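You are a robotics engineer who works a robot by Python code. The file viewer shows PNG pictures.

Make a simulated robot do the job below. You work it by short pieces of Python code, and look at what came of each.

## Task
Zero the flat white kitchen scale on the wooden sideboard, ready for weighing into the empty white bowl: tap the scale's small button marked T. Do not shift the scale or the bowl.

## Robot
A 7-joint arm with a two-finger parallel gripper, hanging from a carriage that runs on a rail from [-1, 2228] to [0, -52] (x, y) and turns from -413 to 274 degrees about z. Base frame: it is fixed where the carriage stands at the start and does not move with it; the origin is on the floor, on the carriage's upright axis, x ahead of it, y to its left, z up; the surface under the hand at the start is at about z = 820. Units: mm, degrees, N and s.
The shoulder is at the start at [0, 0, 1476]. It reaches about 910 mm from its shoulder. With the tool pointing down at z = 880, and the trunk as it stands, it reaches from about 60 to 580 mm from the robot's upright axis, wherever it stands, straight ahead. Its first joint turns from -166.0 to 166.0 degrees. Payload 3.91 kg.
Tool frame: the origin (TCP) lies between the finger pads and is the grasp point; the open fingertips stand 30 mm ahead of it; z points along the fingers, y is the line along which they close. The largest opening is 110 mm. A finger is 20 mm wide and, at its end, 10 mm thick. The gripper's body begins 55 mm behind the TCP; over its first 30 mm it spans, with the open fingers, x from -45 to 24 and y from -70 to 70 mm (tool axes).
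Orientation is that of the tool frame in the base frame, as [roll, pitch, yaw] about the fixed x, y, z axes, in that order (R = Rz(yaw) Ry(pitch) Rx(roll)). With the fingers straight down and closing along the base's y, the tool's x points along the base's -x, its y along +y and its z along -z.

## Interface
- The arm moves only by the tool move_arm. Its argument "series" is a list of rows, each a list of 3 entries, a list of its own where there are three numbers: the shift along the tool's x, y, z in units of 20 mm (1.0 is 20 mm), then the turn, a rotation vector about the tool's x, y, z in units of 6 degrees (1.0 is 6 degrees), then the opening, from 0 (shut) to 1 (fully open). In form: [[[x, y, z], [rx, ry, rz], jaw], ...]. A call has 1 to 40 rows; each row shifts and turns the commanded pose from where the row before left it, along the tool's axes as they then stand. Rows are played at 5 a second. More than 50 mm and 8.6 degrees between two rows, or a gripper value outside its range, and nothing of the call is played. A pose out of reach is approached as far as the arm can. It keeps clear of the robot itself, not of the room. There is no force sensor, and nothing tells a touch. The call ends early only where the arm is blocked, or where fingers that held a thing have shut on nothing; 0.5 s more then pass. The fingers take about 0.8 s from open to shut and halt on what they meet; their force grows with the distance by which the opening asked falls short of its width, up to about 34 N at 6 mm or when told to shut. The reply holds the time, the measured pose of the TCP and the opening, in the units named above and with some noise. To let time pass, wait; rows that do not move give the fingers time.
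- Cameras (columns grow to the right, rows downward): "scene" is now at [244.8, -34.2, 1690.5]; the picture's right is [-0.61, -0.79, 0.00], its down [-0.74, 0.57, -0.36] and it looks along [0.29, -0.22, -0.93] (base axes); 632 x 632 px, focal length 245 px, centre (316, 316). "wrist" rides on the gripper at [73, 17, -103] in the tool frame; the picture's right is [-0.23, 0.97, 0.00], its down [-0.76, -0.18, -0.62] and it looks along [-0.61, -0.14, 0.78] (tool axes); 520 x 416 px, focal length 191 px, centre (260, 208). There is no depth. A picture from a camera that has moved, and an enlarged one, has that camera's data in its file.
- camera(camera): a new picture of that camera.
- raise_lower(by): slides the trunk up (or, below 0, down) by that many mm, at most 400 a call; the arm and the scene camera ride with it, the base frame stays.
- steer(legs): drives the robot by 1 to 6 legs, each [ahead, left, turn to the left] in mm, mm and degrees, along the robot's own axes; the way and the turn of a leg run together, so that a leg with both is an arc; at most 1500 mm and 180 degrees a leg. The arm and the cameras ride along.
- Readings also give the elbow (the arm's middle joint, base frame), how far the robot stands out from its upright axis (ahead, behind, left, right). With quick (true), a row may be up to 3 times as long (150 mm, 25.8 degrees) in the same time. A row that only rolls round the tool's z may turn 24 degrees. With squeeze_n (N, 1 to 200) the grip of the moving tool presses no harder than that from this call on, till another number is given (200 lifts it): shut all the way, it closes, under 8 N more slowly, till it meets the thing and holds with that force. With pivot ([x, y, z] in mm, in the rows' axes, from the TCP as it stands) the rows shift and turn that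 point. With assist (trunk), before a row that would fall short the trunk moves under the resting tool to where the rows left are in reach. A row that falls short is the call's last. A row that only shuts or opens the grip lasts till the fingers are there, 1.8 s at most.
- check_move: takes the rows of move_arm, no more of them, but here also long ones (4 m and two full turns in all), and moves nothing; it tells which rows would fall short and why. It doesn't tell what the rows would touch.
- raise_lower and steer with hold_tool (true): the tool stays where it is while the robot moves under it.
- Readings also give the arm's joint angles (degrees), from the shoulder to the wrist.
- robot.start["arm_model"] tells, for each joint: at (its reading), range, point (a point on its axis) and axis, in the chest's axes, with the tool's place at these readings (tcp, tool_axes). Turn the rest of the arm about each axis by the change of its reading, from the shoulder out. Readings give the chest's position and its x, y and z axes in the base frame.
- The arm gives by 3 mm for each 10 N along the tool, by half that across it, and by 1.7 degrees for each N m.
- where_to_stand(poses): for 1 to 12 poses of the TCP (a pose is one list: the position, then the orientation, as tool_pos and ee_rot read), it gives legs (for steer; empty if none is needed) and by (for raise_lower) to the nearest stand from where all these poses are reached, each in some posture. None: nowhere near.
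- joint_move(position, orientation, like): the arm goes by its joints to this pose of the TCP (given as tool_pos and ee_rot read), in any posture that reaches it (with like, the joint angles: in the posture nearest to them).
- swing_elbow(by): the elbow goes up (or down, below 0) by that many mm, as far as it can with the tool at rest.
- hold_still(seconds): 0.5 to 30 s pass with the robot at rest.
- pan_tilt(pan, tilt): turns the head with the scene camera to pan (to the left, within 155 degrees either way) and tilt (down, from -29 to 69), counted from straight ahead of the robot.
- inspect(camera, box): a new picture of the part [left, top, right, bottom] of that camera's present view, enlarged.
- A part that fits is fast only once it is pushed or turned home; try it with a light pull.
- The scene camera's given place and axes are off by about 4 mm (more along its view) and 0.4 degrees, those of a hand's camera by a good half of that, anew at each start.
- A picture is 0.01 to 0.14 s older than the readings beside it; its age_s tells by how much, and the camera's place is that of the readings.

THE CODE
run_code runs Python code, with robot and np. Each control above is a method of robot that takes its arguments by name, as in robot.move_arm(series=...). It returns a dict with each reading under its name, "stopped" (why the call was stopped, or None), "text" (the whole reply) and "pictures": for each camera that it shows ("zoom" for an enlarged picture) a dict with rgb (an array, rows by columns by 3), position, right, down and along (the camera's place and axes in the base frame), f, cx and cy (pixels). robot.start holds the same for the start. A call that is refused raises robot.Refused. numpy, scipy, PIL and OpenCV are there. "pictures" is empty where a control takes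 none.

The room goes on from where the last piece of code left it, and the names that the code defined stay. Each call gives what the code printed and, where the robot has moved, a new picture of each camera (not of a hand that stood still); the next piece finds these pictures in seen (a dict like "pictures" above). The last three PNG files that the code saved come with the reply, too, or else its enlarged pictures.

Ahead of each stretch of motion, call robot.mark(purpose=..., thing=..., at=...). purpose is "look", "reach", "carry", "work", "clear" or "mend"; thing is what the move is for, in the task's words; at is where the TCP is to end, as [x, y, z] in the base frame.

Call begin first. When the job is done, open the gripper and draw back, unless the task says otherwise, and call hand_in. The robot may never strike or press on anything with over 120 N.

Request:
begin()

```text
The code runs in /workdir/runs/start0.
clock: 0.0
tool_pos: [419.8, -345.1, 1104.0]
ee_rot: [-180.0, 0.0, -180.0]
grip_width: 110.0
joint angles: [25.0, 32.7, 20.8, 84.6, -12.3, -115.0, -48.0]
elbow: [192.3, -105.3, 1196.8]
trunk travel left (down, up): [-399.0, 181.0]
robot x, y, heading: [-0.7, -1.8, 0.0]
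stands out: [475.0, 97.0, 94.0, 414.0]
chest position: [-0.7, -0.3, 1477.2]
chest axes: [[1.0, 0.0, 0.0], [0.0, 1.0, 0.0], [0.0, 0.0, 1.0]]
head pan, tilt: [-37.4, 68.8]
at 0 s; pictures: scene, wrist
```

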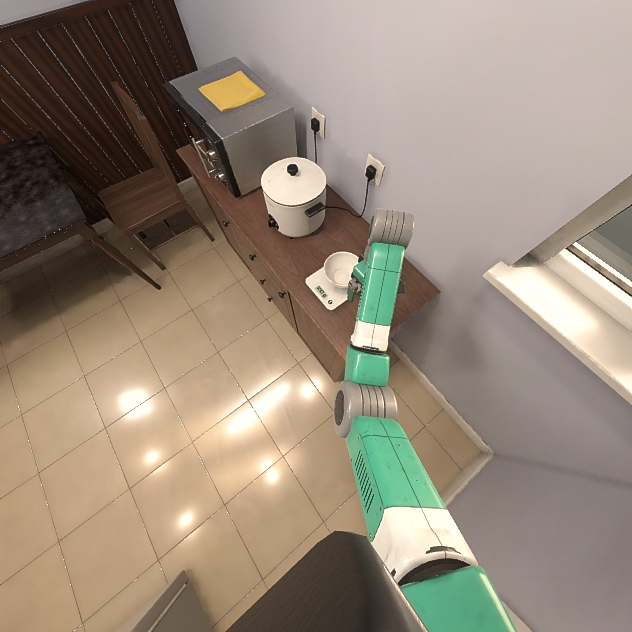

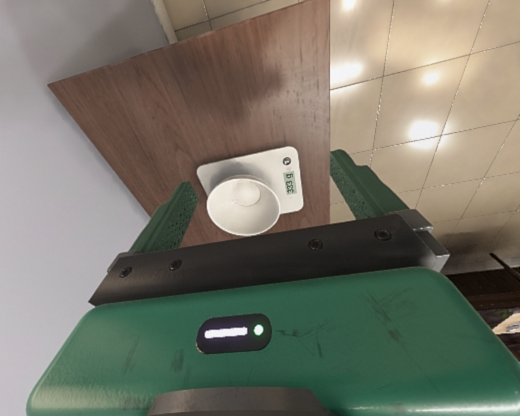

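```python
print({k:v for k,v in robot.start.items() if k not in('pictures','text')})
for k,p in robot.start['pictures'].items():
    print(k,{a:b for a,b in p.items() if a!='rgb'})
r1=robot.inspect(camera='scene',box=[285,235,385,335])
r2=robot.inspect(camera='wrist',box=[185,125,325,245])
r3=robot.inspect(camera='wrist',box=[255,135,325,205])
for r in (r1,r2,r3):
    p=r['pictures']['zoom'];print(p['rgb'].shape,{a:b for a,b in p.items() if a!='rgb'})
```

```text
{'stopped': None, 'clock': 0.0, 'tool_pos': [419.8, -345.1, 1104.0], 'ee_rot': [-180.0, 0.0, -180.0], 'grip_width': 110.0, 'joint angles': [25.0, 32.7, 20.8, 84.6, -12.3, -115.0, -48.0], 'elbow': [192.3, -105.3, 1196.8], 'trunk travel left (down, up)': [-399.0, 181.0], 'robot x, y, heading': [-0.7, -1.8, 0.0], 'stands out': [475.0, 97.0, 94.0, 414.0], 'chest position': [-0.7, -0.3, 1477.2], 'chest axes': [[1.0, 0.0, 0.0], [0.0, 1.0, 0.0], [0.0, 0.0, 1.0]], 'head pan, tilt': [-37.4, 68.8], 'arm_model': {'at': [25.0, 32.7, 20.84, 84.56, -12.25, -115.01, -48.0], 'range': [[-164.0, 164.0], [-66.0, 124.0], [-147.0, 147.0], [2.0, 147.0], [-164.0, 164.0], [-115.0, 115.0], [-172.0, 172.0]], 'point': [[0.0, 0.0, 102.8], [0.0, 0.0, 0.0], [52.2, -24.4, -89.8], [195.2, -105.8, -280.3], [278.3, -186.2, -266.9], [420.3, -343.9, -167.9], [420.3, -343.9, -237.9]], 'axis': [[0.0, 0.0, -1.0], [-0.4226, -0.9063, 0.0], [0.4896, -0.2283, -0.8415], [-0.6663, -0.7205, -0.1922], [0.6063, -0.6735, 0.4228], [-0.7433, -0.669, 0.0001], [-0.0001, -0.0001, -1.0]], 'slides': [False, False, False, False, False, False, False], 'tcp': [420.3, -343.9, -372.9], 'tool_axes': [[-1.0, 0.0002, 0.0001], [0.0002, 1.0, -0.0001], [-0.0001, -0.0001, -1.0]]}}
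scene {'position': array([ 244.8,  -34.2, 1690.5]), 'right': array([-0.6068, -0.7949,  0.    ]), 'down': array([-0.7409,  0.5655, -0.3624]), 'along': array([ 0.288 , -0.2199, -0.932 ]), 'f': 244.6, 'cx': 316.0, 'cy': 316.0, 'age_s': 0.042}
wrist {'position': array([ 346.7, -325.2, 1206.9]), 'right': array([0.2278, 0.9737, 0.0013]), 'down': array([ 0.7609, -0.1788,  0.6237]), 'along': array([ 0.6075, -0.1411, -0.7817]), 'f': 190.8, 'cx': 260.0, 'cy': 208.0, 'age_s': 0.054}
(632, 632, 3) {'position': array([ 244.8,  -34.2, 1690.5]), 'right': array([-0.6068, -0.7949,  0.    ]), 'down': array([-0.7409,  0.5655, -0.3624]), 'along': array([ 0.288 , -0.2199, -0.932 ]), 'f': 1545.6, 'cx': 195.9, 'cy': 511.9, 'age_s': 0.042}
(416, 520, 3) {'position': array([ 346.7, -325.2, 1206.9]), 'right': array([0.2278, 0.9737, 0.0013]), 'down': array([ 0.7609, -0.1788,  0.6237]), 'along': array([ 0.6075, -0.1411, -0.7817]), 'f': 661.3, 'cx': 277.3, 'cy': 287.7, 'age_s': 0.054}
(416, 520, 3) {'position': array([ 346.7, -325.2, 1206.9]), 'right': array([0.2278, 0.9737, 0.0013]), 'down': array([ 0.7609, -0.1788,  0.6237]), 'along': array([ 0.6075, -0.1411, -0.7817]), 'f': 1133.6, 'cx': 81.7, 'cy': 433.8, 'age_s': 0.054}
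at 0 s; pictures: 002_zoom.png, 003_zoom.png, 004_zoom.png
```

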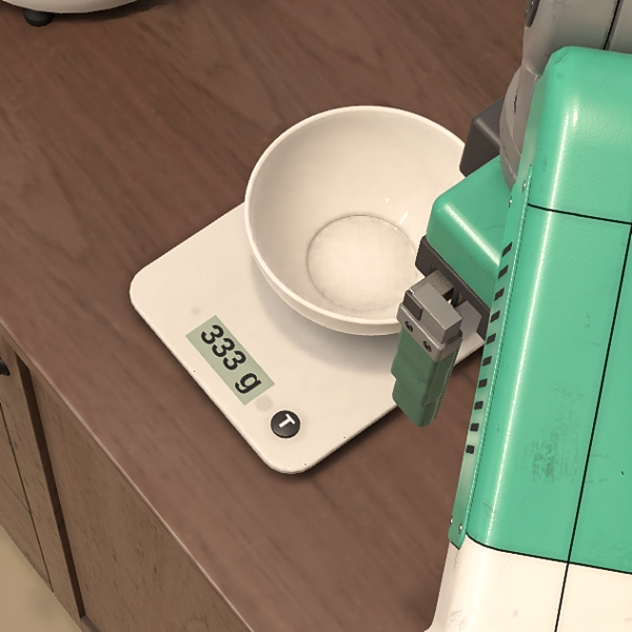

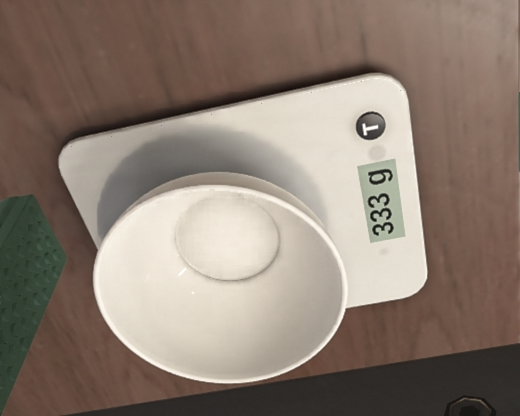

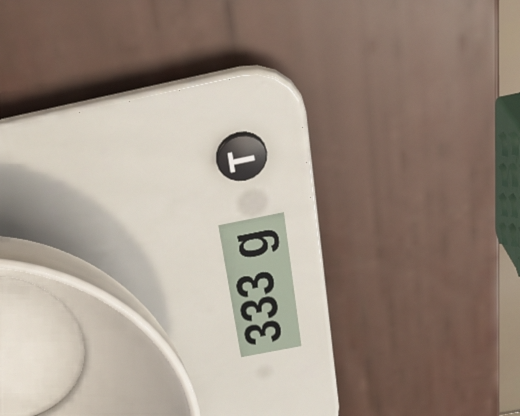

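```python
S=r1['pictures']['zoom'];W=r2['pictures']['zoom'];W2=r3['pictures']['zoom']
def ray(p,u,v):
    d=p['along']+p['right']*(u-p['cx'])/p['f']+p['down']*(v-p['cy'])/p['f']
    return np.array(p['position'],float),d/np.linalg.norm(d)
def tri(*rays):
    A=np.zeros((3,3));b=np.zeros(3)
    for o,d in rays:
        M=np.eye(3)-np.outer(d,d);A+=M;b+=M@o
    x=np.linalg.solve(A,b)
    return x.round(1),[round(float(np.linalg.norm(np.cross(x-o,d))),1) for o,d in rays]
def onz(p,u,v,z):
    o,d=ray(p,u,v);return (o+d*(z-o[2])/d[2]).round(1)
def proj(p,x):
    d=np.array(x)-p['position'];return np.array([p['cx']+p['f']*(d@p['right'])/(d@p['along']),p['cy']+p['f']*(d@p['down'])/(d@p['along'])])
print('T',tri(ray(S,285.5,424),ray(W2,241.5,156)))
print('d1',tri(ray(S,274.5,383),ray(W2,219,225)))
print('d2',tri(ray(S,245,405),ray(W2,284,212.5)))
print('d3',tri(ray(S,186,335.5),ray(W2,301,346.5)))
print('d4',tri(ray(S,215.5,315.5),ray(W2,241,357)))
for z in (835,840,845,850):
    print(z,onz(S,285.5,424,z),onz(W2,241.5,156,z), np.linalg.norm(onz(W2,216,156,z)-onz(W2,267,156,z)))
for z in (890,900,910,920):
    def fit(P):
        P=np.array(P)[:,:2];A=np.c_[2*P,np.ones(len(P))];s=np.linalg.lstsq(A,(P**2).sum(1),rcond=None)[0];return s[:2].round(1),np.sqrt(s[2]+s[:2]@s[:2]).round(1)
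    print(z,fit([onz(S,u,v,z) for u,v in [(245,205),(360,105),(290,131),(440,127),(275,282),(370,323)]]),fit([onz(W,u,v,z) for u,v in [(94,280),(210,184),(347,290),(230,383),(130,208),(305,215)]]))
```

```text
T (array([ 517.8, -309.5,  851.1]), [1.4, 1.4])
d1 (array([ 542.5, -321. ,  850.8]), [0.8, 0.8])
d2 (array([ 542.2, -298.1,  850.9]), [1.3, 1.3])
d3 (array([ 600.9, -298.5,  849.9]), [0.9, 0.9])
d4 (array([ 601. , -321.3,  849.4]), [0.8, 0.8])
835 [ 521.7 -314.1  835. ] [ 527.1 -309.3  835. ] 17.876520914316615
840 [ 520.1 -312.4  840. ] [ 524.6 -309.5  840. ] 17.681911661356125
845 [ 518.4 -310.8  845. ] [ 522.2 -309.7  845. ] 17.46424919657298
850 [ 516.8 -309.2  850. ] [ 519.8 -309.9  850. ] 17.172361514946033
890 (array([ 582.2, -424.2]), np.float64(75.6)) (array([ 590.8, -418. ]), np.float64(78.0))
900 (array([ 578. , -419.4]), np.float64(74.7)) (array([ 583.2, -415. ]), np.float64(75.6))
910 (array([ 573.7, -414.6]), np.float64(73.8)) (array([ 575.4, -412.1]), np.float64(73.1))
920 (array([ 569.6, -409.7]), np.float64(72.8)) (array([ 567.8, -409.2]), np.float64(70.6))
at 0 s; pictures: none, as the robot has not moved
```

```python
from scipy.spatial.transform import Rotation as Rot
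def Rm(e): return Rot.from_euler('xyz',e,degrees=True).as_matrix()
p0=np.array(robot.start['tool_pos']);R0=Rm(robot.start['ee_rot'])
hover=np.array([518,-309.5,851+30+30.])
d=R0.T@(hover-p0)/20
rows=[[list(d/10),[0,0,0],1-(i+1)/10] for i in range(10)]+[[[0,0,1],[0,0,0],0]]*2
r=robot.check_move(series=rows);print(r['text'])
r=robot.where_to_stand(poses=[list(hover)+[180,0,180],[518,-309.5,872,180,0,180]]);print(r['text'])
r=robot.inspect(camera='scene',box=[300,270,350,320])
```

```text
would fall short: row 11, 12 (row 11: the arm is stretched; short by 16.0 mm and 0.0 degrees; the last pose is in reach with the trunk moved by -150.0 mm; with assist the robot looks for a place from which the rows are in reach)
legs: [[0.0, -49.0, 0.0]]
by: -300.0
at 0 s; pictures: scene, wrist, 007_zoom.png
```

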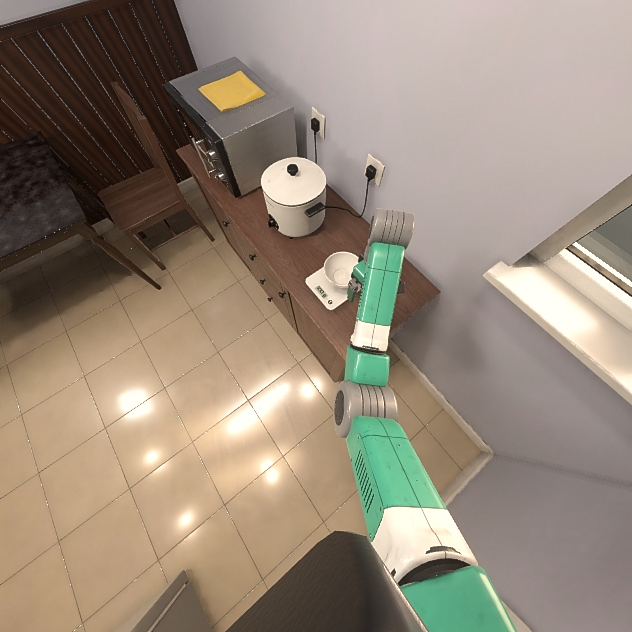

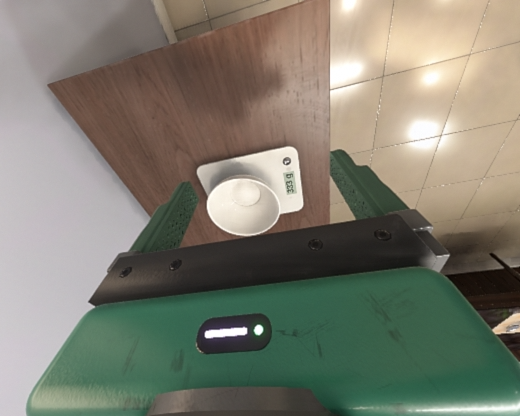

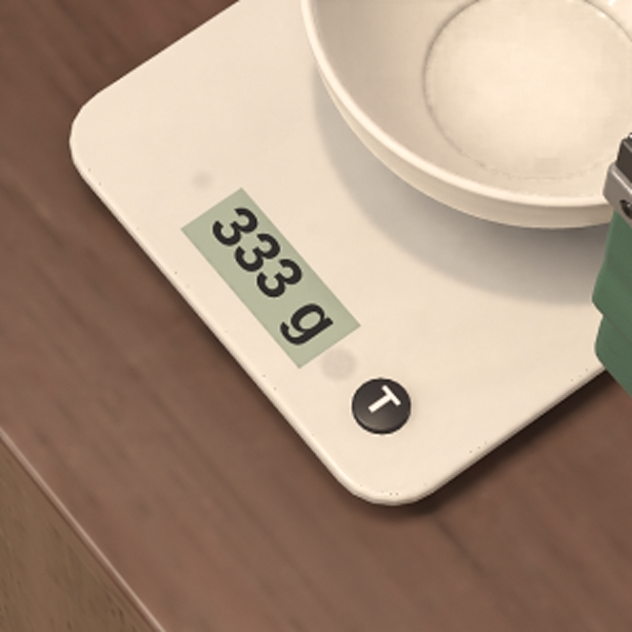

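```python
hover=np.array([518,-309.5,906.])
robot.mark(purpose='reach',thing="scale's T button",at=hover.tolist())
r=robot.raise_lower(by=-150);print(r['text'])
p=np.array(r['tool_pos']);R=Rm(r['ee_rot'])
if r['stopped'] is None:
    n=9;pts=[p]
    c=np.array([hover[0],hover[1],p[2]])
    for i in range(1,n+1):
        t=i/n;s=t*t*(3-2*t)
        pts.append((1-s)**2*p+2*s*(1-s)*c+s*s*hover)
    rows=[[(R0.T@(pts[i+1]-pts[i])/20).tolist(),[0,0,0],0.0] for i in range(n)]
    ck=robot.check_move(series=rows+[[[0,0,1.8],[0,0,0],0]]);print(ck['text'])
    if 'would fall short' not in ck['text']:
        r=robot.move_arm(series=rows);print(r['text'])
        a=robot.inspect(camera='wrist',box=[200,120,320,216])
        b=robot.inspect(camera='scene',box=[285,230,385,330])
```

```text
clock: 2.4
tool_pos: [420.9, -344.0, 954.8]
ee_rot: [-180.0, 0.0, -180.0]
grip_width: 110.0
joint angles: [25.0, 32.7, 20.8, 84.6, -12.2, -115.0, -48.0]
elbow: [192.2, -107.8, 1045.0]
trunk travel left (down, up): [-249.0, 331.0]
robot x, y, heading: [-0.7, -1.8, 0.0]
stands out: [476.0, 97.0, 94.0, 414.0]
chest position: [-0.0, 0.1, 1326.3]
chest axes: [[1.0, 0.0, 0.0001], [0.0, 1.0, 0.0], [-0.0001, 0.0, 1.0]]
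head pan, tilt: [-37.4, 68.8]
every row is in reach
clock: 4.7
tool_pos: [518.4, -310.7, 904.5]
ee_rot: [-180.0, -0.3, -180.0]
grip_width: 0.0
joint angles: [21.0, 41.4, 18.9, 60.8, -12.7, -100.5, -37.7]
elbow: [239.0, -103.5, 1082.9]
joints allow a turn about the tool's z of: [230.0, -150.0]
trunk travel left (down, up): [-249.0, 331.0]
robot x, y, heading: [-0.7, -1.8, 0.0]
stands out: [572.0, 97.0, 94.0, 366.0]
chest position: [-0.0, 0.1, 1326.3]
chest axes: [[1.0, 0.0, 0.0], [0.0, 1.0, 0.0], [0.0, 0.0, 1.0]]
head pan, tilt: [-37.4, 68.8]
at 5 s; pictures: scene, wrist, 012_zoom.png, 013_zoom.png
```

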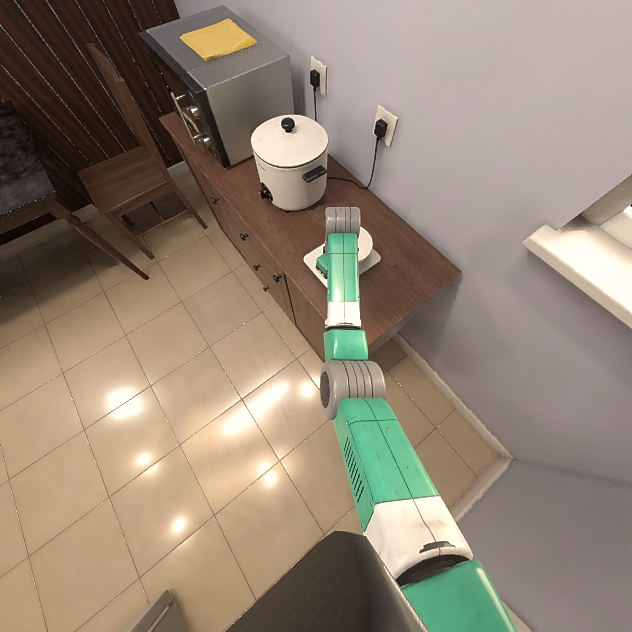

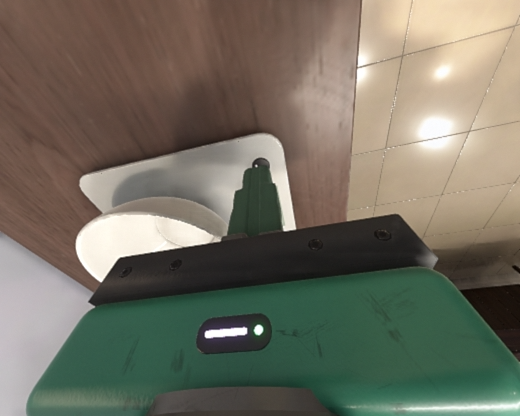

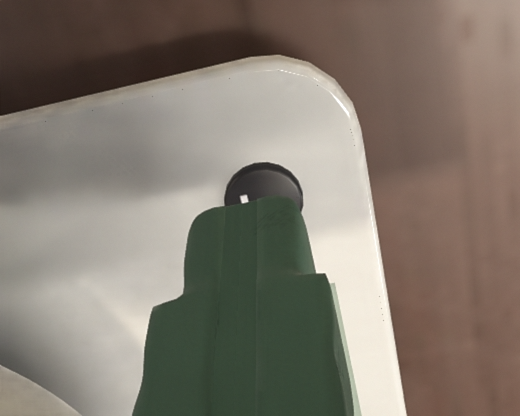

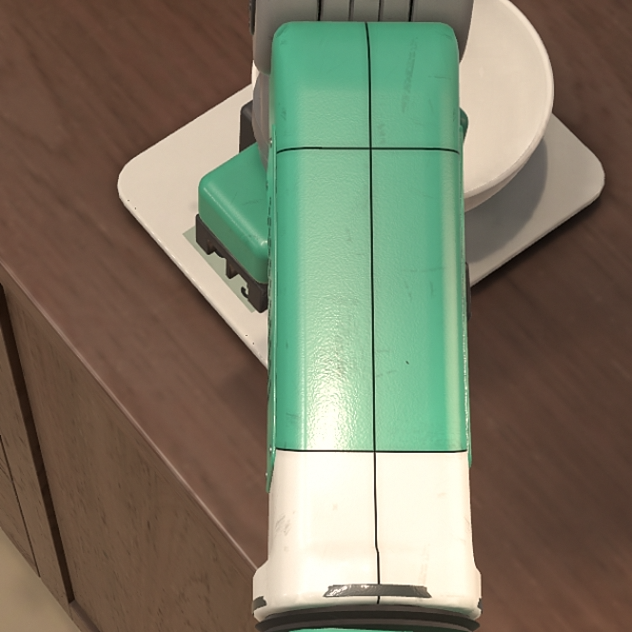

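```python
A=a['pictures']['zoom']
print({k:v for k,v in A.items() if k!='rgb'})
print('T wrist-wrist',tri(ray(A,263.5,202),ray(W2,241.5,156.5)))
print('T all',tri(ray(A,263.5,202),ray(W2,241.5,156.5),ray(S,285.5,424)))
print('T scene+near',tri(ray(A,263.5,202),ray(S,285.5,424)))
for z in (845,848,851,854,857):
    print(z,onz(A,263.5,202,z),np.linalg.norm(onz(A,224,203,z)-onz(A,303.5,201,z)), onz(W2,241.5,156.5,z),np.linalg.norm(onz(W2,216,156,z)-onz(W2,267,156,z)))
ps=[];
for i in range(6):
    q=robot.camera(camera='wrist');ps.append(q['pictures']['wrist']['position']); print(q.get('tool_pos'),q.get('ee_rot'),ps[-1])
tp=np.array(r['tool_pos']);R=Rm(r['ee_rot'])
for t in ([10,-10,30],[10,10,30],[10,0,30],[0,0,30],[7,0,30]):
    print(t,proj(A,tp+R@np.array(t)))
c=robot.inspect(camera='wrist',box=[235,145,285,185])
```

```text
{'position': array([ 444.3, -292.3, 1007.4]), 'right': array([ 0.2273,  0.9739, -0.0022]), 'down': array([ 0.7632, -0.1766,  0.6216]), 'along': array([ 0.6049, -0.1429, -0.7834]), 'f': 826.6, 'cx': 260.0, 'cy': 381.3, 'age_s': 0.05}
T wrist-wrist (array([ 521.2, -309.8,  847.2]), [0.1, 0.1])
T all (array([ 517.9, -309.3,  852.1]), [0.8, 1.2, 1.8])
T scene+near (array([ 516.2, -308.3,  855.1]), [1.2, 1.2])
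845 [ 522.2 -310.1  845. ] 17.042593699317 [ 522.4 -309.7  845. ] 17.46424919657298
848 [ 520.7 -309.7  848. ] 16.728717822953406 [ 520.9 -309.9  848. ] 17.34416328336429
851 [ 519.3 -309.4  851. ] 16.414932226482033 [ 519.5 -310.   851. ] 17.172361514946033
854 [ 517.9 -309.1  854. ] 16.022796260328594 [ 518.  -310.1  854. ] 17.05197935724761
857 [ 516.4 -308.8  857. ] 15.708914666519755 [ 516.6 -310.3  857. ] 16.83448840921514
None None [ 444.3 -292.3 1007.4]
None None [ 444.3 -292.3 1007.4]
None None [ 444.3 -292.3 1007.4]
None None [ 444.3 -292.3 1007.4]
None None [ 444.3 -292.3 1007.4]
None None [ 444.3 -292.3 1007.4]
[10, -10, 30] [187.74929368 219.36359994]
[10, 10, 30] [298.16122541 195.8671247 ]
[10, 0, 30] [242.41262119 207.73083977]
[0, 0, 30] [255.52429042 256.1800347 ]
[7, 0, 30] [246.46003109 222.68650618]
at 5 s; pictures: 021_zoom.png
```

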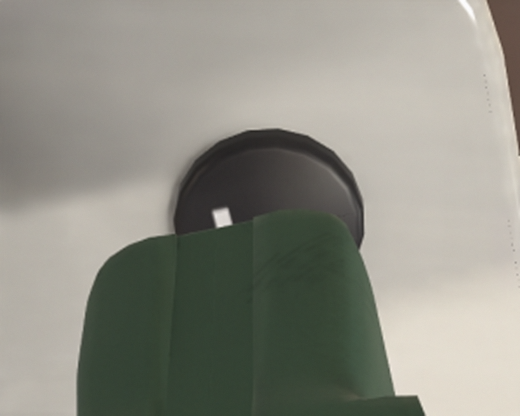

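```python
import cv2
from PIL import Image
B=robot.inspect(camera='wrist',box=[70,90,310,282])['pictures']['zoom']
S2=b['pictures']['zoom']
def ortho(p,z,x0=480,x1=660,y0=-510,y1=-270,s=3):
    xs=np.arange(x0,x1,1/s);ys=np.arange(y0,y1,1/s)
    X,Y=np.meshgrid(xs,ys,indexing='ij')
    D=np.stack([X,Y,np.full_like(X,z)],-1)-p['position']
    w=D@p['along'];u=p['cx']+p['f']*(D@p['right'])/w;v=p['cy']+p['f']*(D@p['down'])/w
    return cv2.remap(p['rgb'],(u-.5).astype('f4'),(v-.5).astype('f4'),cv2.INTER_LINEAR)
def edges(line):
    g=np.gradient(cv2.GaussianBlur(line.astype('f4')[None],(0,0),1.5)[0]);return g
for z in (844,847,850,853):
    out=[]
    for nm,p in (('W',W),('B',B),('S',S),('S2',S2)):
        o=ortho(p,z).astype('f4').mean(-1)
        g=edges(o[(520-480)*3:(528-480)*3].mean(0))
        ya=-510+np.argmax(g[:90])/3;yb=-510+(630+np.argmin(g[630:]))/3
        g=edges(o[:,(-470+510)*3:(-450+510)*3].mean(1));xa=480+np.argmax(g[:100])/3
        g=edges(o[:,(-330+510)*3:(-322+510)*3].mean(1));xb=480+np.argmax(g[:100])/3;xc=480+(440+np.argmin(g[440:]))/3
        out.append((nm,round(ya,1),round(yb,1),round(yb-ya,1),round(xa,1),round(xb,1),round(xc,1),round(xc-xb,1)))
    print(z);[print('  ',*o) for o in out]
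Image.fromarray(np.vstack([np.hstack([ortho(W,850),ortho(B,850)]),np.hstack([ortho(S,850),ortho(S2,850)])])).save('o.png')
```

```text
844
   W -500.3 -286.3 214.0 490.7 491.3 658.7 167.3
   B -495.0 -287.3 207.7 492.0 492.3 639.0 146.7
   S -487.7 -285.7 202.0 499.0 487.7 656.7 169.0
   S2 -504.0 -284.7 219.3 487.0 484.3 656.3 172.0
847
   W -499.0 -286.7 212.3 489.7 490.3 656.0 165.7
   B -491.3 -287.3 204.0 491.3 491.3 635.7 144.3
   S -486.3 -284.7 201.7 498.0 486.7 655.0 168.3
   S2 -502.0 -283.7 218.3 485.7 484.7 654.7 170.0
850
   W -497.3 -287.0 210.3 488.3 489.0 653.3 164.3
   B -487.7 -287.3 200.3 490.3 490.7 641.3 150.7
   S -484.7 -284.0 200.7 497.3 486.0 653.7 167.7
   S2 -500.0 -282.7 217.3 484.7 485.3 653.0 167.7
853
   W -496.0 -287.3 208.7 487.3 488.0 651.0 163.0
   B -484.0 -287.7 196.3 489.7 489.7 649.0 159.3
   S -483.0 -283.0 200.0 496.3 485.0 652.0 167.0
   S2 -498.0 -281.7 216.3 483.7 486.0 651.0 165.0
at 5 s; pictures: o.png
```

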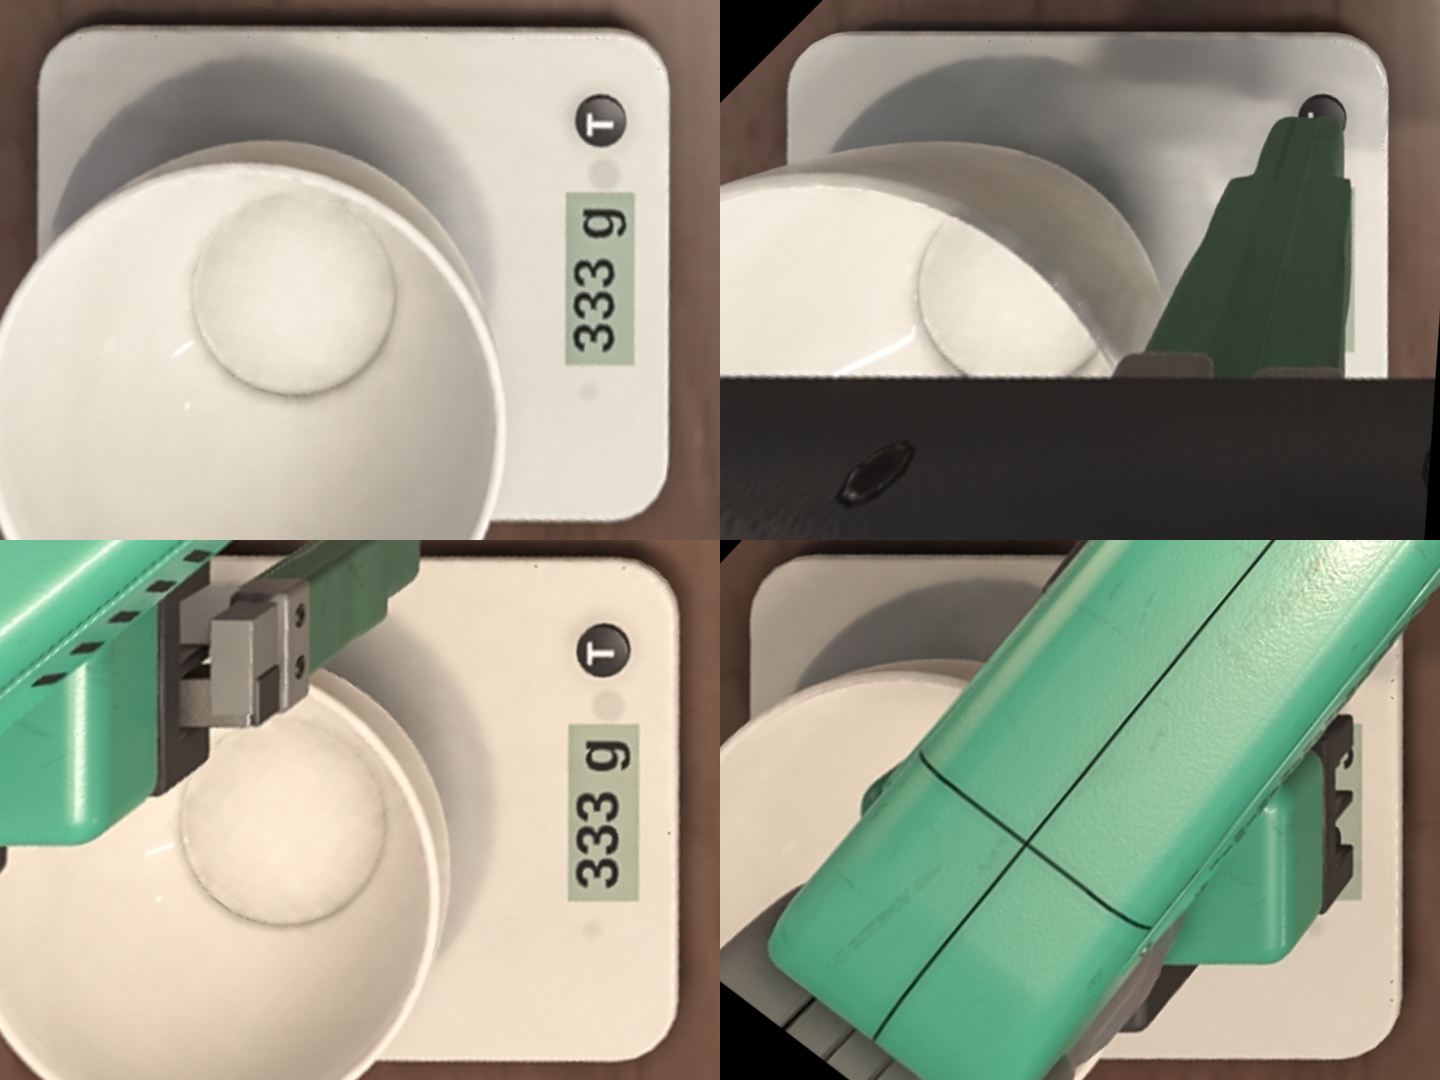

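```python
W0=robot.start['pictures']['wrist'];W1=robot.camera(camera='wrist')['pictures']['wrist']
# sideboard plane
def hp(o):
    g=o.astype('f4').mean(-1);return cv2.GaussianBlur(g,(0,0),1.5)-cv2.GaussianBlur(g,(0,0),10)
ims=[ortho(p,820,380,700,-720,-200,1.5) for p in (W0,W1)]
Image.fromarray(np.vstack(ims)).save('o1.png')
for z in (805,810,815,820,825,830):
    a0,a1=[hp(ortho(p,z,380,700,-720,-200,1.5)) for p in (W0,W1)]
    res=[]
    for (x,y) in [(430,-290),(430,-370),(430,-450),(430,-530),(430,-610),(520,-580),(580,-620)]:
        i=int((x-380)*1.5);j=int((y+720)*1.5);h=45;m=20
        cc=cv2.matchTemplate(a0[i-h-m:i+h+m,j-h-m:j+h+m],a1[i-h:i+h,j-h:j+h],cv2.TM_CCOEFF_NORMED)
        k=np.unravel_index(cc.argmax(),cc.shape);res.append('(%.1f,%.1f|%.2f)'%((k[0]-m)/1.5,(k[1]-m)/1.5,cc.max()))
    print(z,*res)
C=c['pictures']['zoom']
Image.fromarray(np.vstack([np.hstack([ortho(p,z,485,545,-340,-275,8) for z in (832,838,844)]) for p in (W2,A)])).save('o2.png')
Image.fromarray(np.vstack([ortho(p,836,485,580,-520,-275,5) for p in (W,B)])).save('o3.png')
```

```text
805 (-4.0,-12.7|0.25) (13.3,6.0|0.34) (3.3,7.3|0.82) (1.3,10.0|0.22) (12.7,-6.7|0.16) (-0.7,-11.3|0.26) (3.3,-8.0|0.50)
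810 (-6.0,-13.3|0.25) (10.7,4.0|0.32) (2.0,5.3|0.87) (-0.7,6.0|0.18) (7.3,-12.0|0.22) (-1.3,8.0|0.47) (0.0,-7.3|0.56)
815 (-7.3,-13.3|0.25) (8.7,2.7|0.31) (0.7,2.7|0.89) (-5.3,2.7|0.15) (5.3,-10.0|0.22) (-1.3,4.0|0.43) (-0.7,-10.0|0.54)
820 (-3.3,2.0|0.24) (6.7,0.7|0.31) (-0.7,0.0|0.79) (-6.7,-2.0|0.13) (4.0,-7.3|0.21) (-0.7,-0.7|0.26) (-1.3,-13.3|0.47)
825 (-5.3,1.3|0.24) (4.0,-1.3|0.33) (-2.7,-2.7|0.56) (-8.7,-5.3|0.15) (-4.0,-13.3|0.23) (-0.7,-5.3|0.23) (-5.3,-13.3|0.41)
830 (-8.7,-8.0|0.23) (2.0,-2.7|0.33) (-4.7,-5.3|0.39) (13.3,12.7|0.20) (-6.0,-10.0|0.22) (-4.0,-10.0|0.19) (-10.0,-12.7|0.39)
at 5 s; pictures: o1.png, o2.png, o3.png
```

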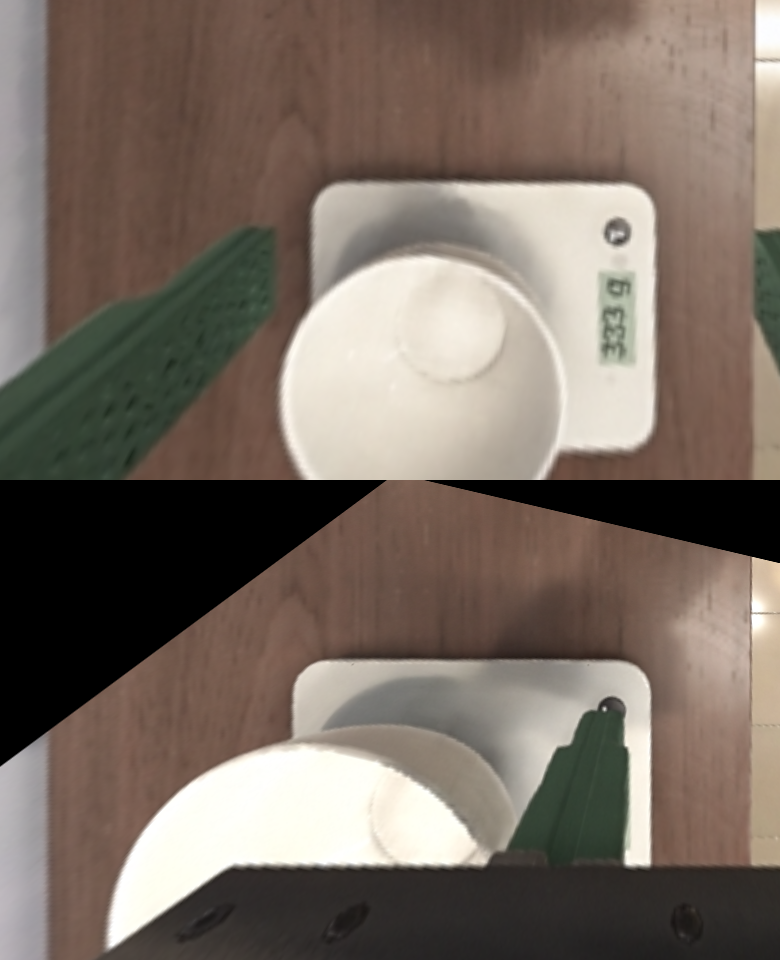

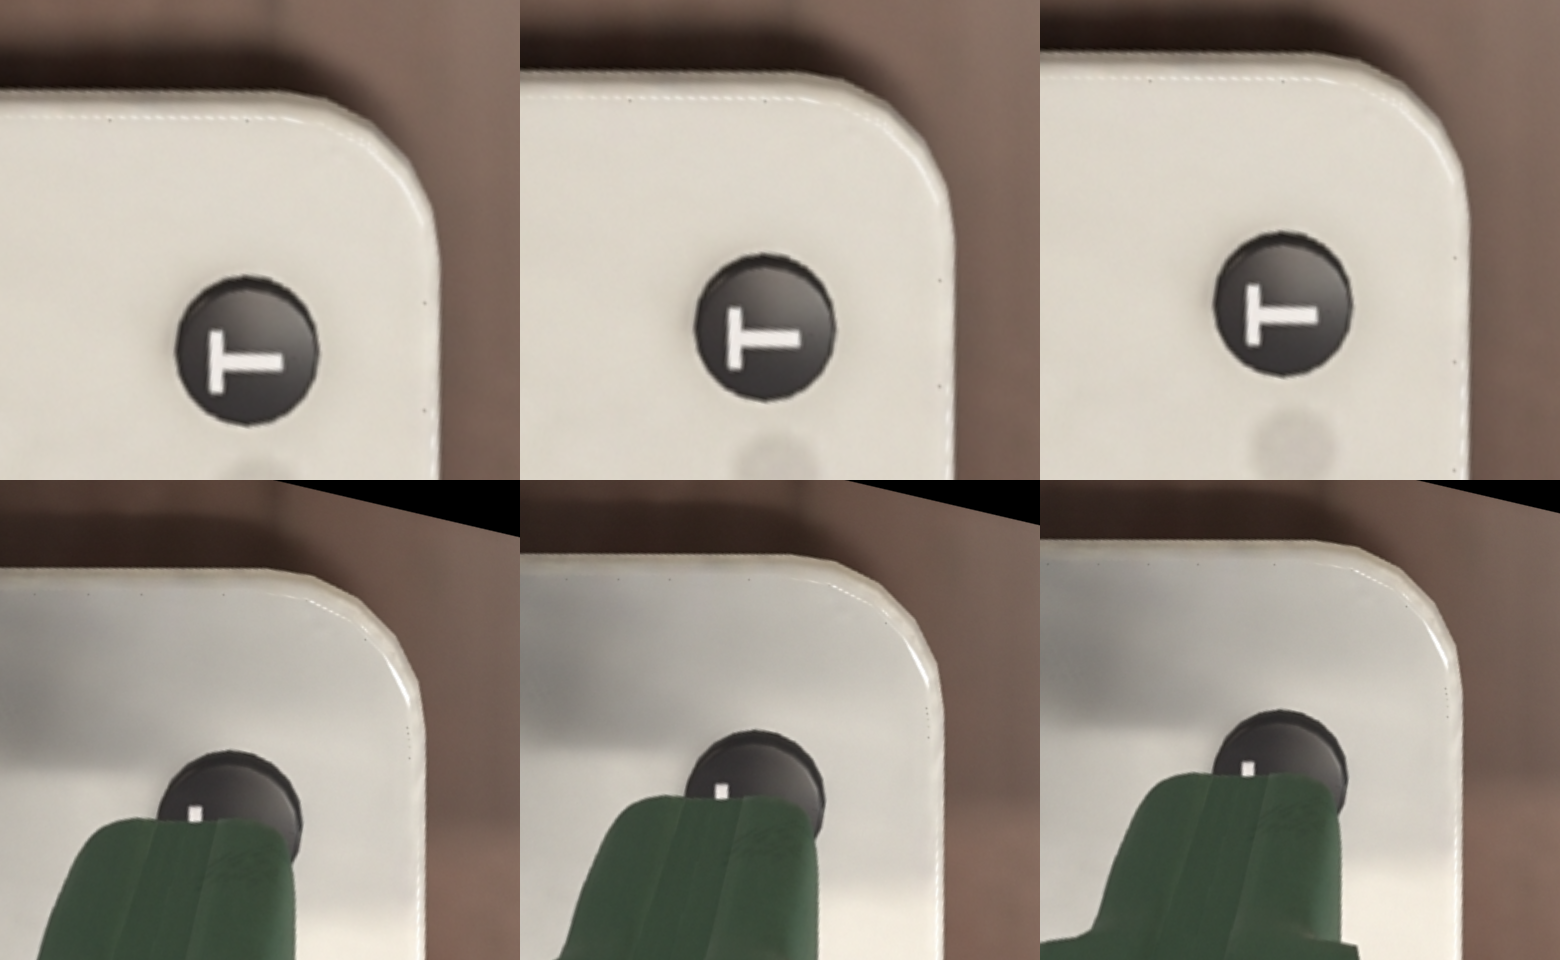

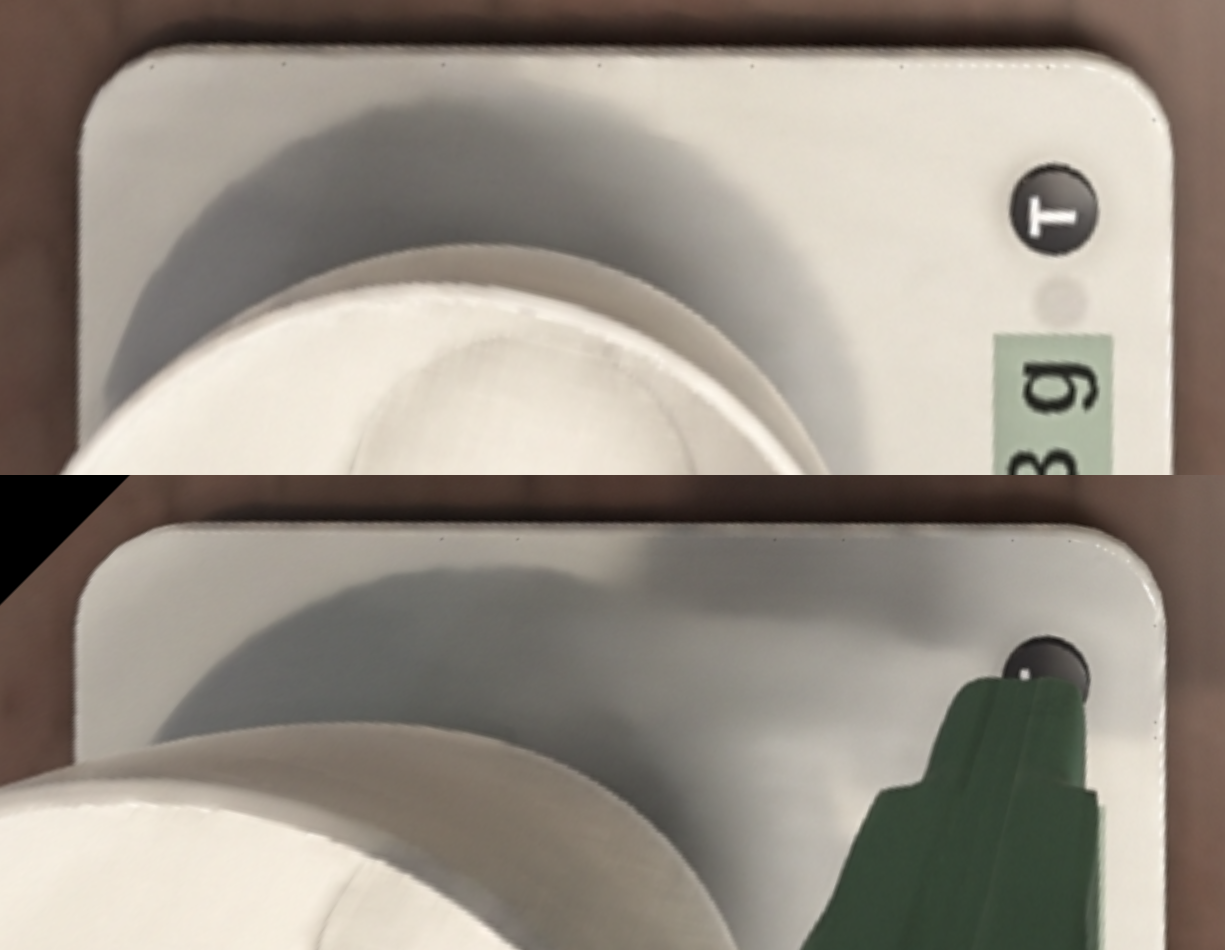

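```python
for z in (885,890,895,900,905,910):
    print(z,fit([onz(W,u,v,z) for u,v in [(94,280),(210,184),(347,290),(230,383),(130,208),(305,215)]]))
# rim points read off the z=836 ortho of B
Bp=[np.array([485+(v-475)/5,-520+u/5,836]) for u,v in [(0,795),(110,780),(260,805),(400,868),(520,949)]]
Bp+= [np.array([480+v/3,-510+(u-720)/3,850]) for u,v in [(1110,355)]]
Bp+= [np.array([380+(v-480)/1.5,-720+u/1.5,820]) for u,v in [(108,905),(150,808)]]
for z in (885,890,895,900,905,910):
    o=B['position'];print(z,fit([o+(q-o)*(z-o[2])/(q[2]-o[2]) for q in Bp]))
# open fingertip check at start
tp=np.array(robot.start['tool_pos'])
for t in ([10,-55,30],[10,55,30],[10,-65,30],[10,65,30]): print(t,proj(W0,tp+R0@np.array(t)))
Image.fromarray(cv2.resize(W0['rgb'][130:230,160:370],None,fx=6,fy=6,interpolation=cv2.INTER_CUBIC)).save('f.png')
```

```text
885 (array([ 594.7, -419.4]), np.float64(79.3))
890 (array([ 590.8, -418. ]), np.float64(78.0))
895 (array([ 587. , -416.5]), np.float64(76.8))
900 (array([ 583.2, -415. ]), np.float64(75.6))
905 (array([ 579.3, -413.6]), np.float64(74.4))
910 (array([ 575.4, -412.1]), np.float64(73.1))
885 (array([ 605.4, -439.7]), np.float64(88.0))
890 (array([ 598.8, -433.7]), np.float64(84.4))
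895 (array([ 592.2, -427.7]), np.float64(80.8))
900 (array([ 585.7, -421.7]), np.float64(77.2))
905 (array([ 579.1, -415.7]), np.float64(73.6))
910 (array([ 572.5, -409.6]), np.float64(70.0))
[10, -55, 30] [186.66096399 181.17026512]
[10, 55, 30] [327.24464183 150.79857322]
[10, -65, 30] [175.28397479 183.62814939]
[10, 65, 30] [341.61779593 147.69339761]
at 5 s; pictures: f.png
```

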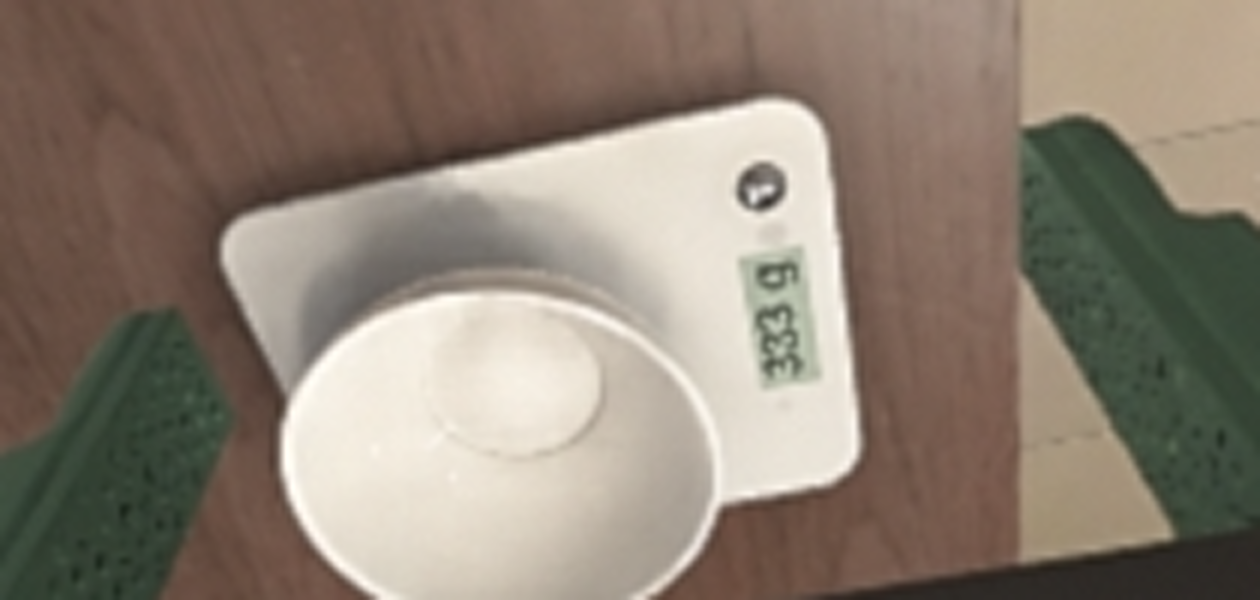

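```python
def rows_of(steps): return [[(R0.T@np.array(s[:3],float)/20).tolist(),[0,0,0],s[3]] for s in steps]
tap=rows_of([(3.5,.4,-9,0),(3,.3,-13,0),(1,0,-8,0),(0,0,-4,0),(0,0,-3,0),(0,0,-2,0),(0,0,0,0),(0,0,8,0),(0,0,16,0)])
clear=rows_of([(-2,1,15,0),(-6,2,24,0),(-10,3,24,.3),(-12,3,20,.6),(-10,2,14,1),(-5,1,7,1)])
ck=robot.check_move(series=tap+clear);print(ck['text'])
if 'would fall short' not in ck['text']:
    robot.mark(purpose='work',thing="scale's T button",at=[526,-310,866])
    r=robot.move_arm(series=tap);print(r['text'])
    if r['stopped'] is None:
        robot.mark(purpose='clear',thing="scale's T button",at=[481,-298,993])
        r=robot.move_arm(series=clear);print(r['text'])
        z=robot.inspect(camera='wrist',box=[120,110,320,270])
```

```text
every row is in reach
clock: 7.0
tool_pos: [525.2, -309.7, 889.6]
ee_rot: [-180.0, -0.3, -180.0]
grip_width: 0.0
joint angles: [21.3, 42.3, 18.6, 56.6, -12.6, -97.4, -36.8]
elbow: [243.1, -104.9, 1091.8]
joints allow a turn about the tool's z of: [230.0, -150.0]
trunk travel left (down, up): [-249.0, 331.0]
robot x, y, heading: [-0.7, -1.8, 0.0]
stands out: [579.0, 98.0, 94.0, 364.0]
chest position: [-0.1, 0.1, 1326.2]
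chest axes: [[1.0, 0.0, -0.0001], [0.0, 1.0, 0.0], [0.0001, 0.0, 1.0]]
head pan, tilt: [-37.4, 68.8]
clock: 8.7
tool_pos: [479.9, -297.3, 994.0]
ee_rot: [-179.9, 0.3, 179.8]
grip_width: 110.0
joint angles: [8.1, 42.2, 37.4, 82.0, -26.6, -115.0, -49.6]
elbow: [253.3, -58.8, 1081.2]
joints allow a turn about the tool's z of: [240.0, -120.0]
trunk travel left (down, up): [-249.0, 331.0]
robot x, y, heading: [-0.7, -1.8, 0.0]
stands out: [534.0, 94.0, 94.0, 367.0]
chest position: [-0.2, -0.5, 1325.4]
chest axes: [[1.0, 0.0, 0.0], [0.0, 1.0, 0.0], [0.0, 0.0, 1.0]]
head pan, tilt: [-37.4, 68.8]
at 9 s; pictures: scene, wrist, 027_zoom.png
```

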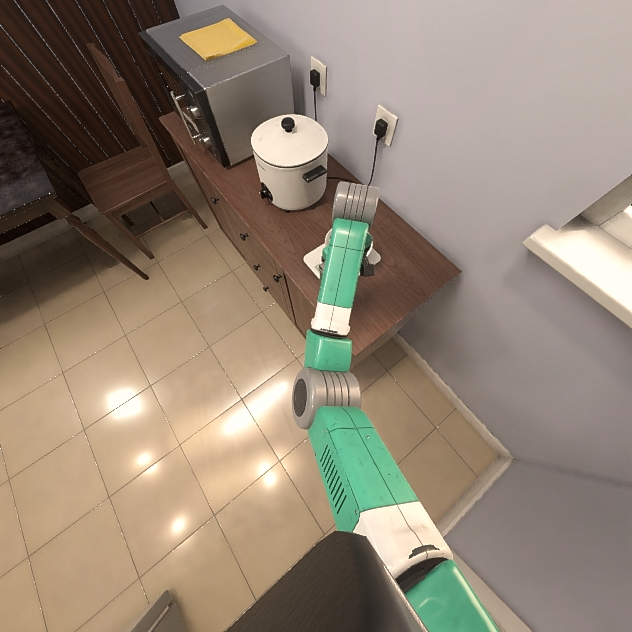

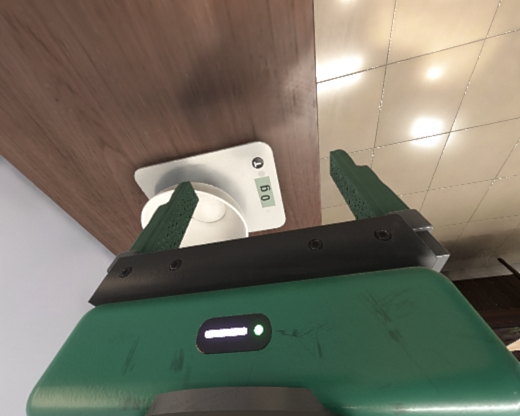

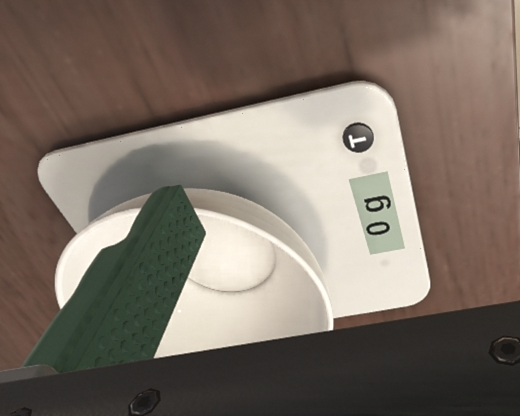

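```python
import time;time.sleep(2)
Z=robot.inspect(camera='wrist',box=[120,110,320,270])['pictures']['zoom']
Image.fromarray(np.vstack([np.hstack([ortho(p,zz,480,680,-520,-270,2.5) for p in (W,Z)]) for zz in (837,904)])).save('cmp.png')
```

```text
at 9 s; pictures: cmp.png
```

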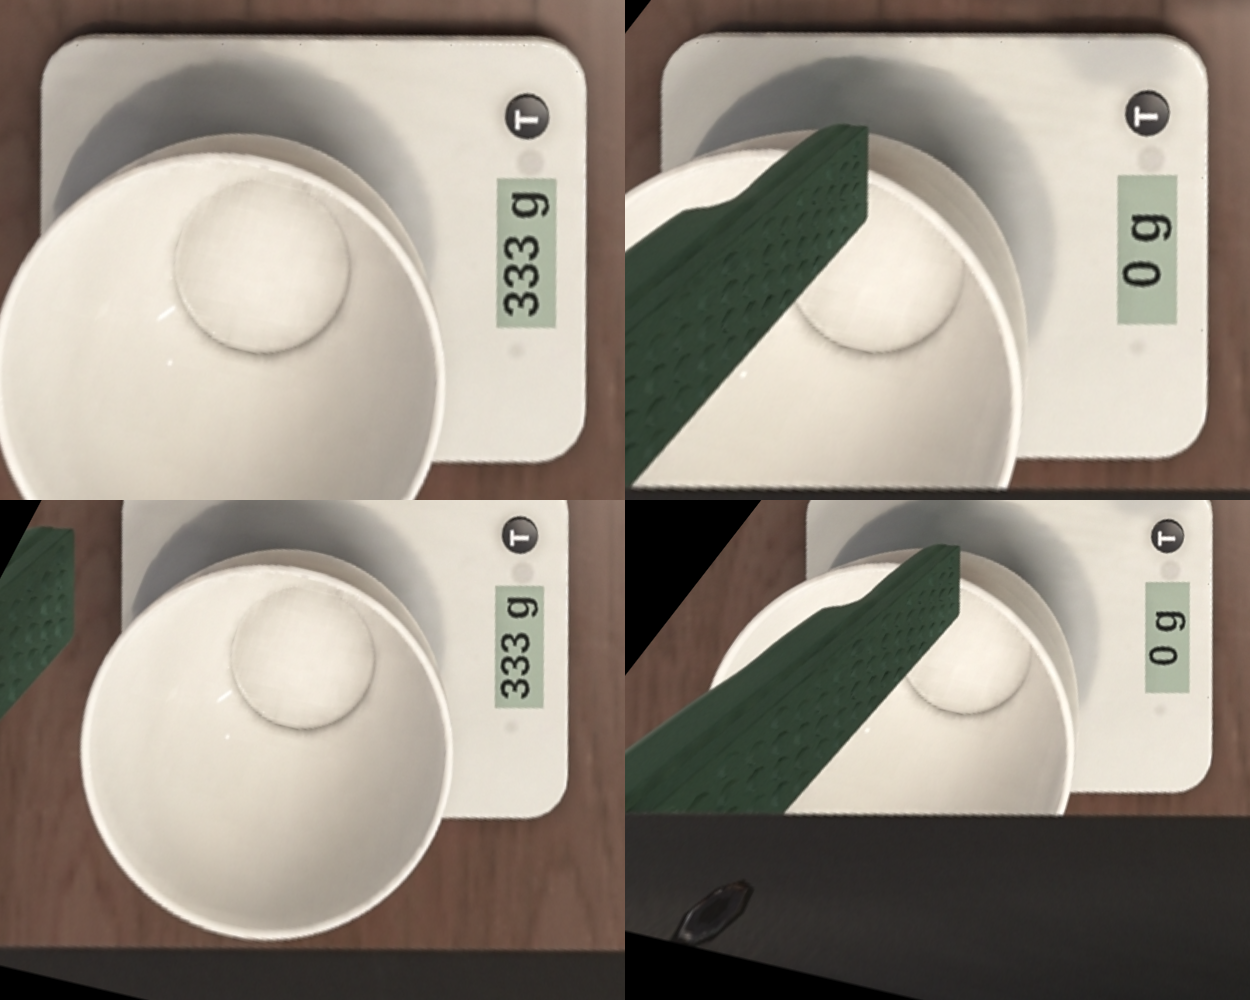

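Request:
hand_in()

```text
Handed in.
```

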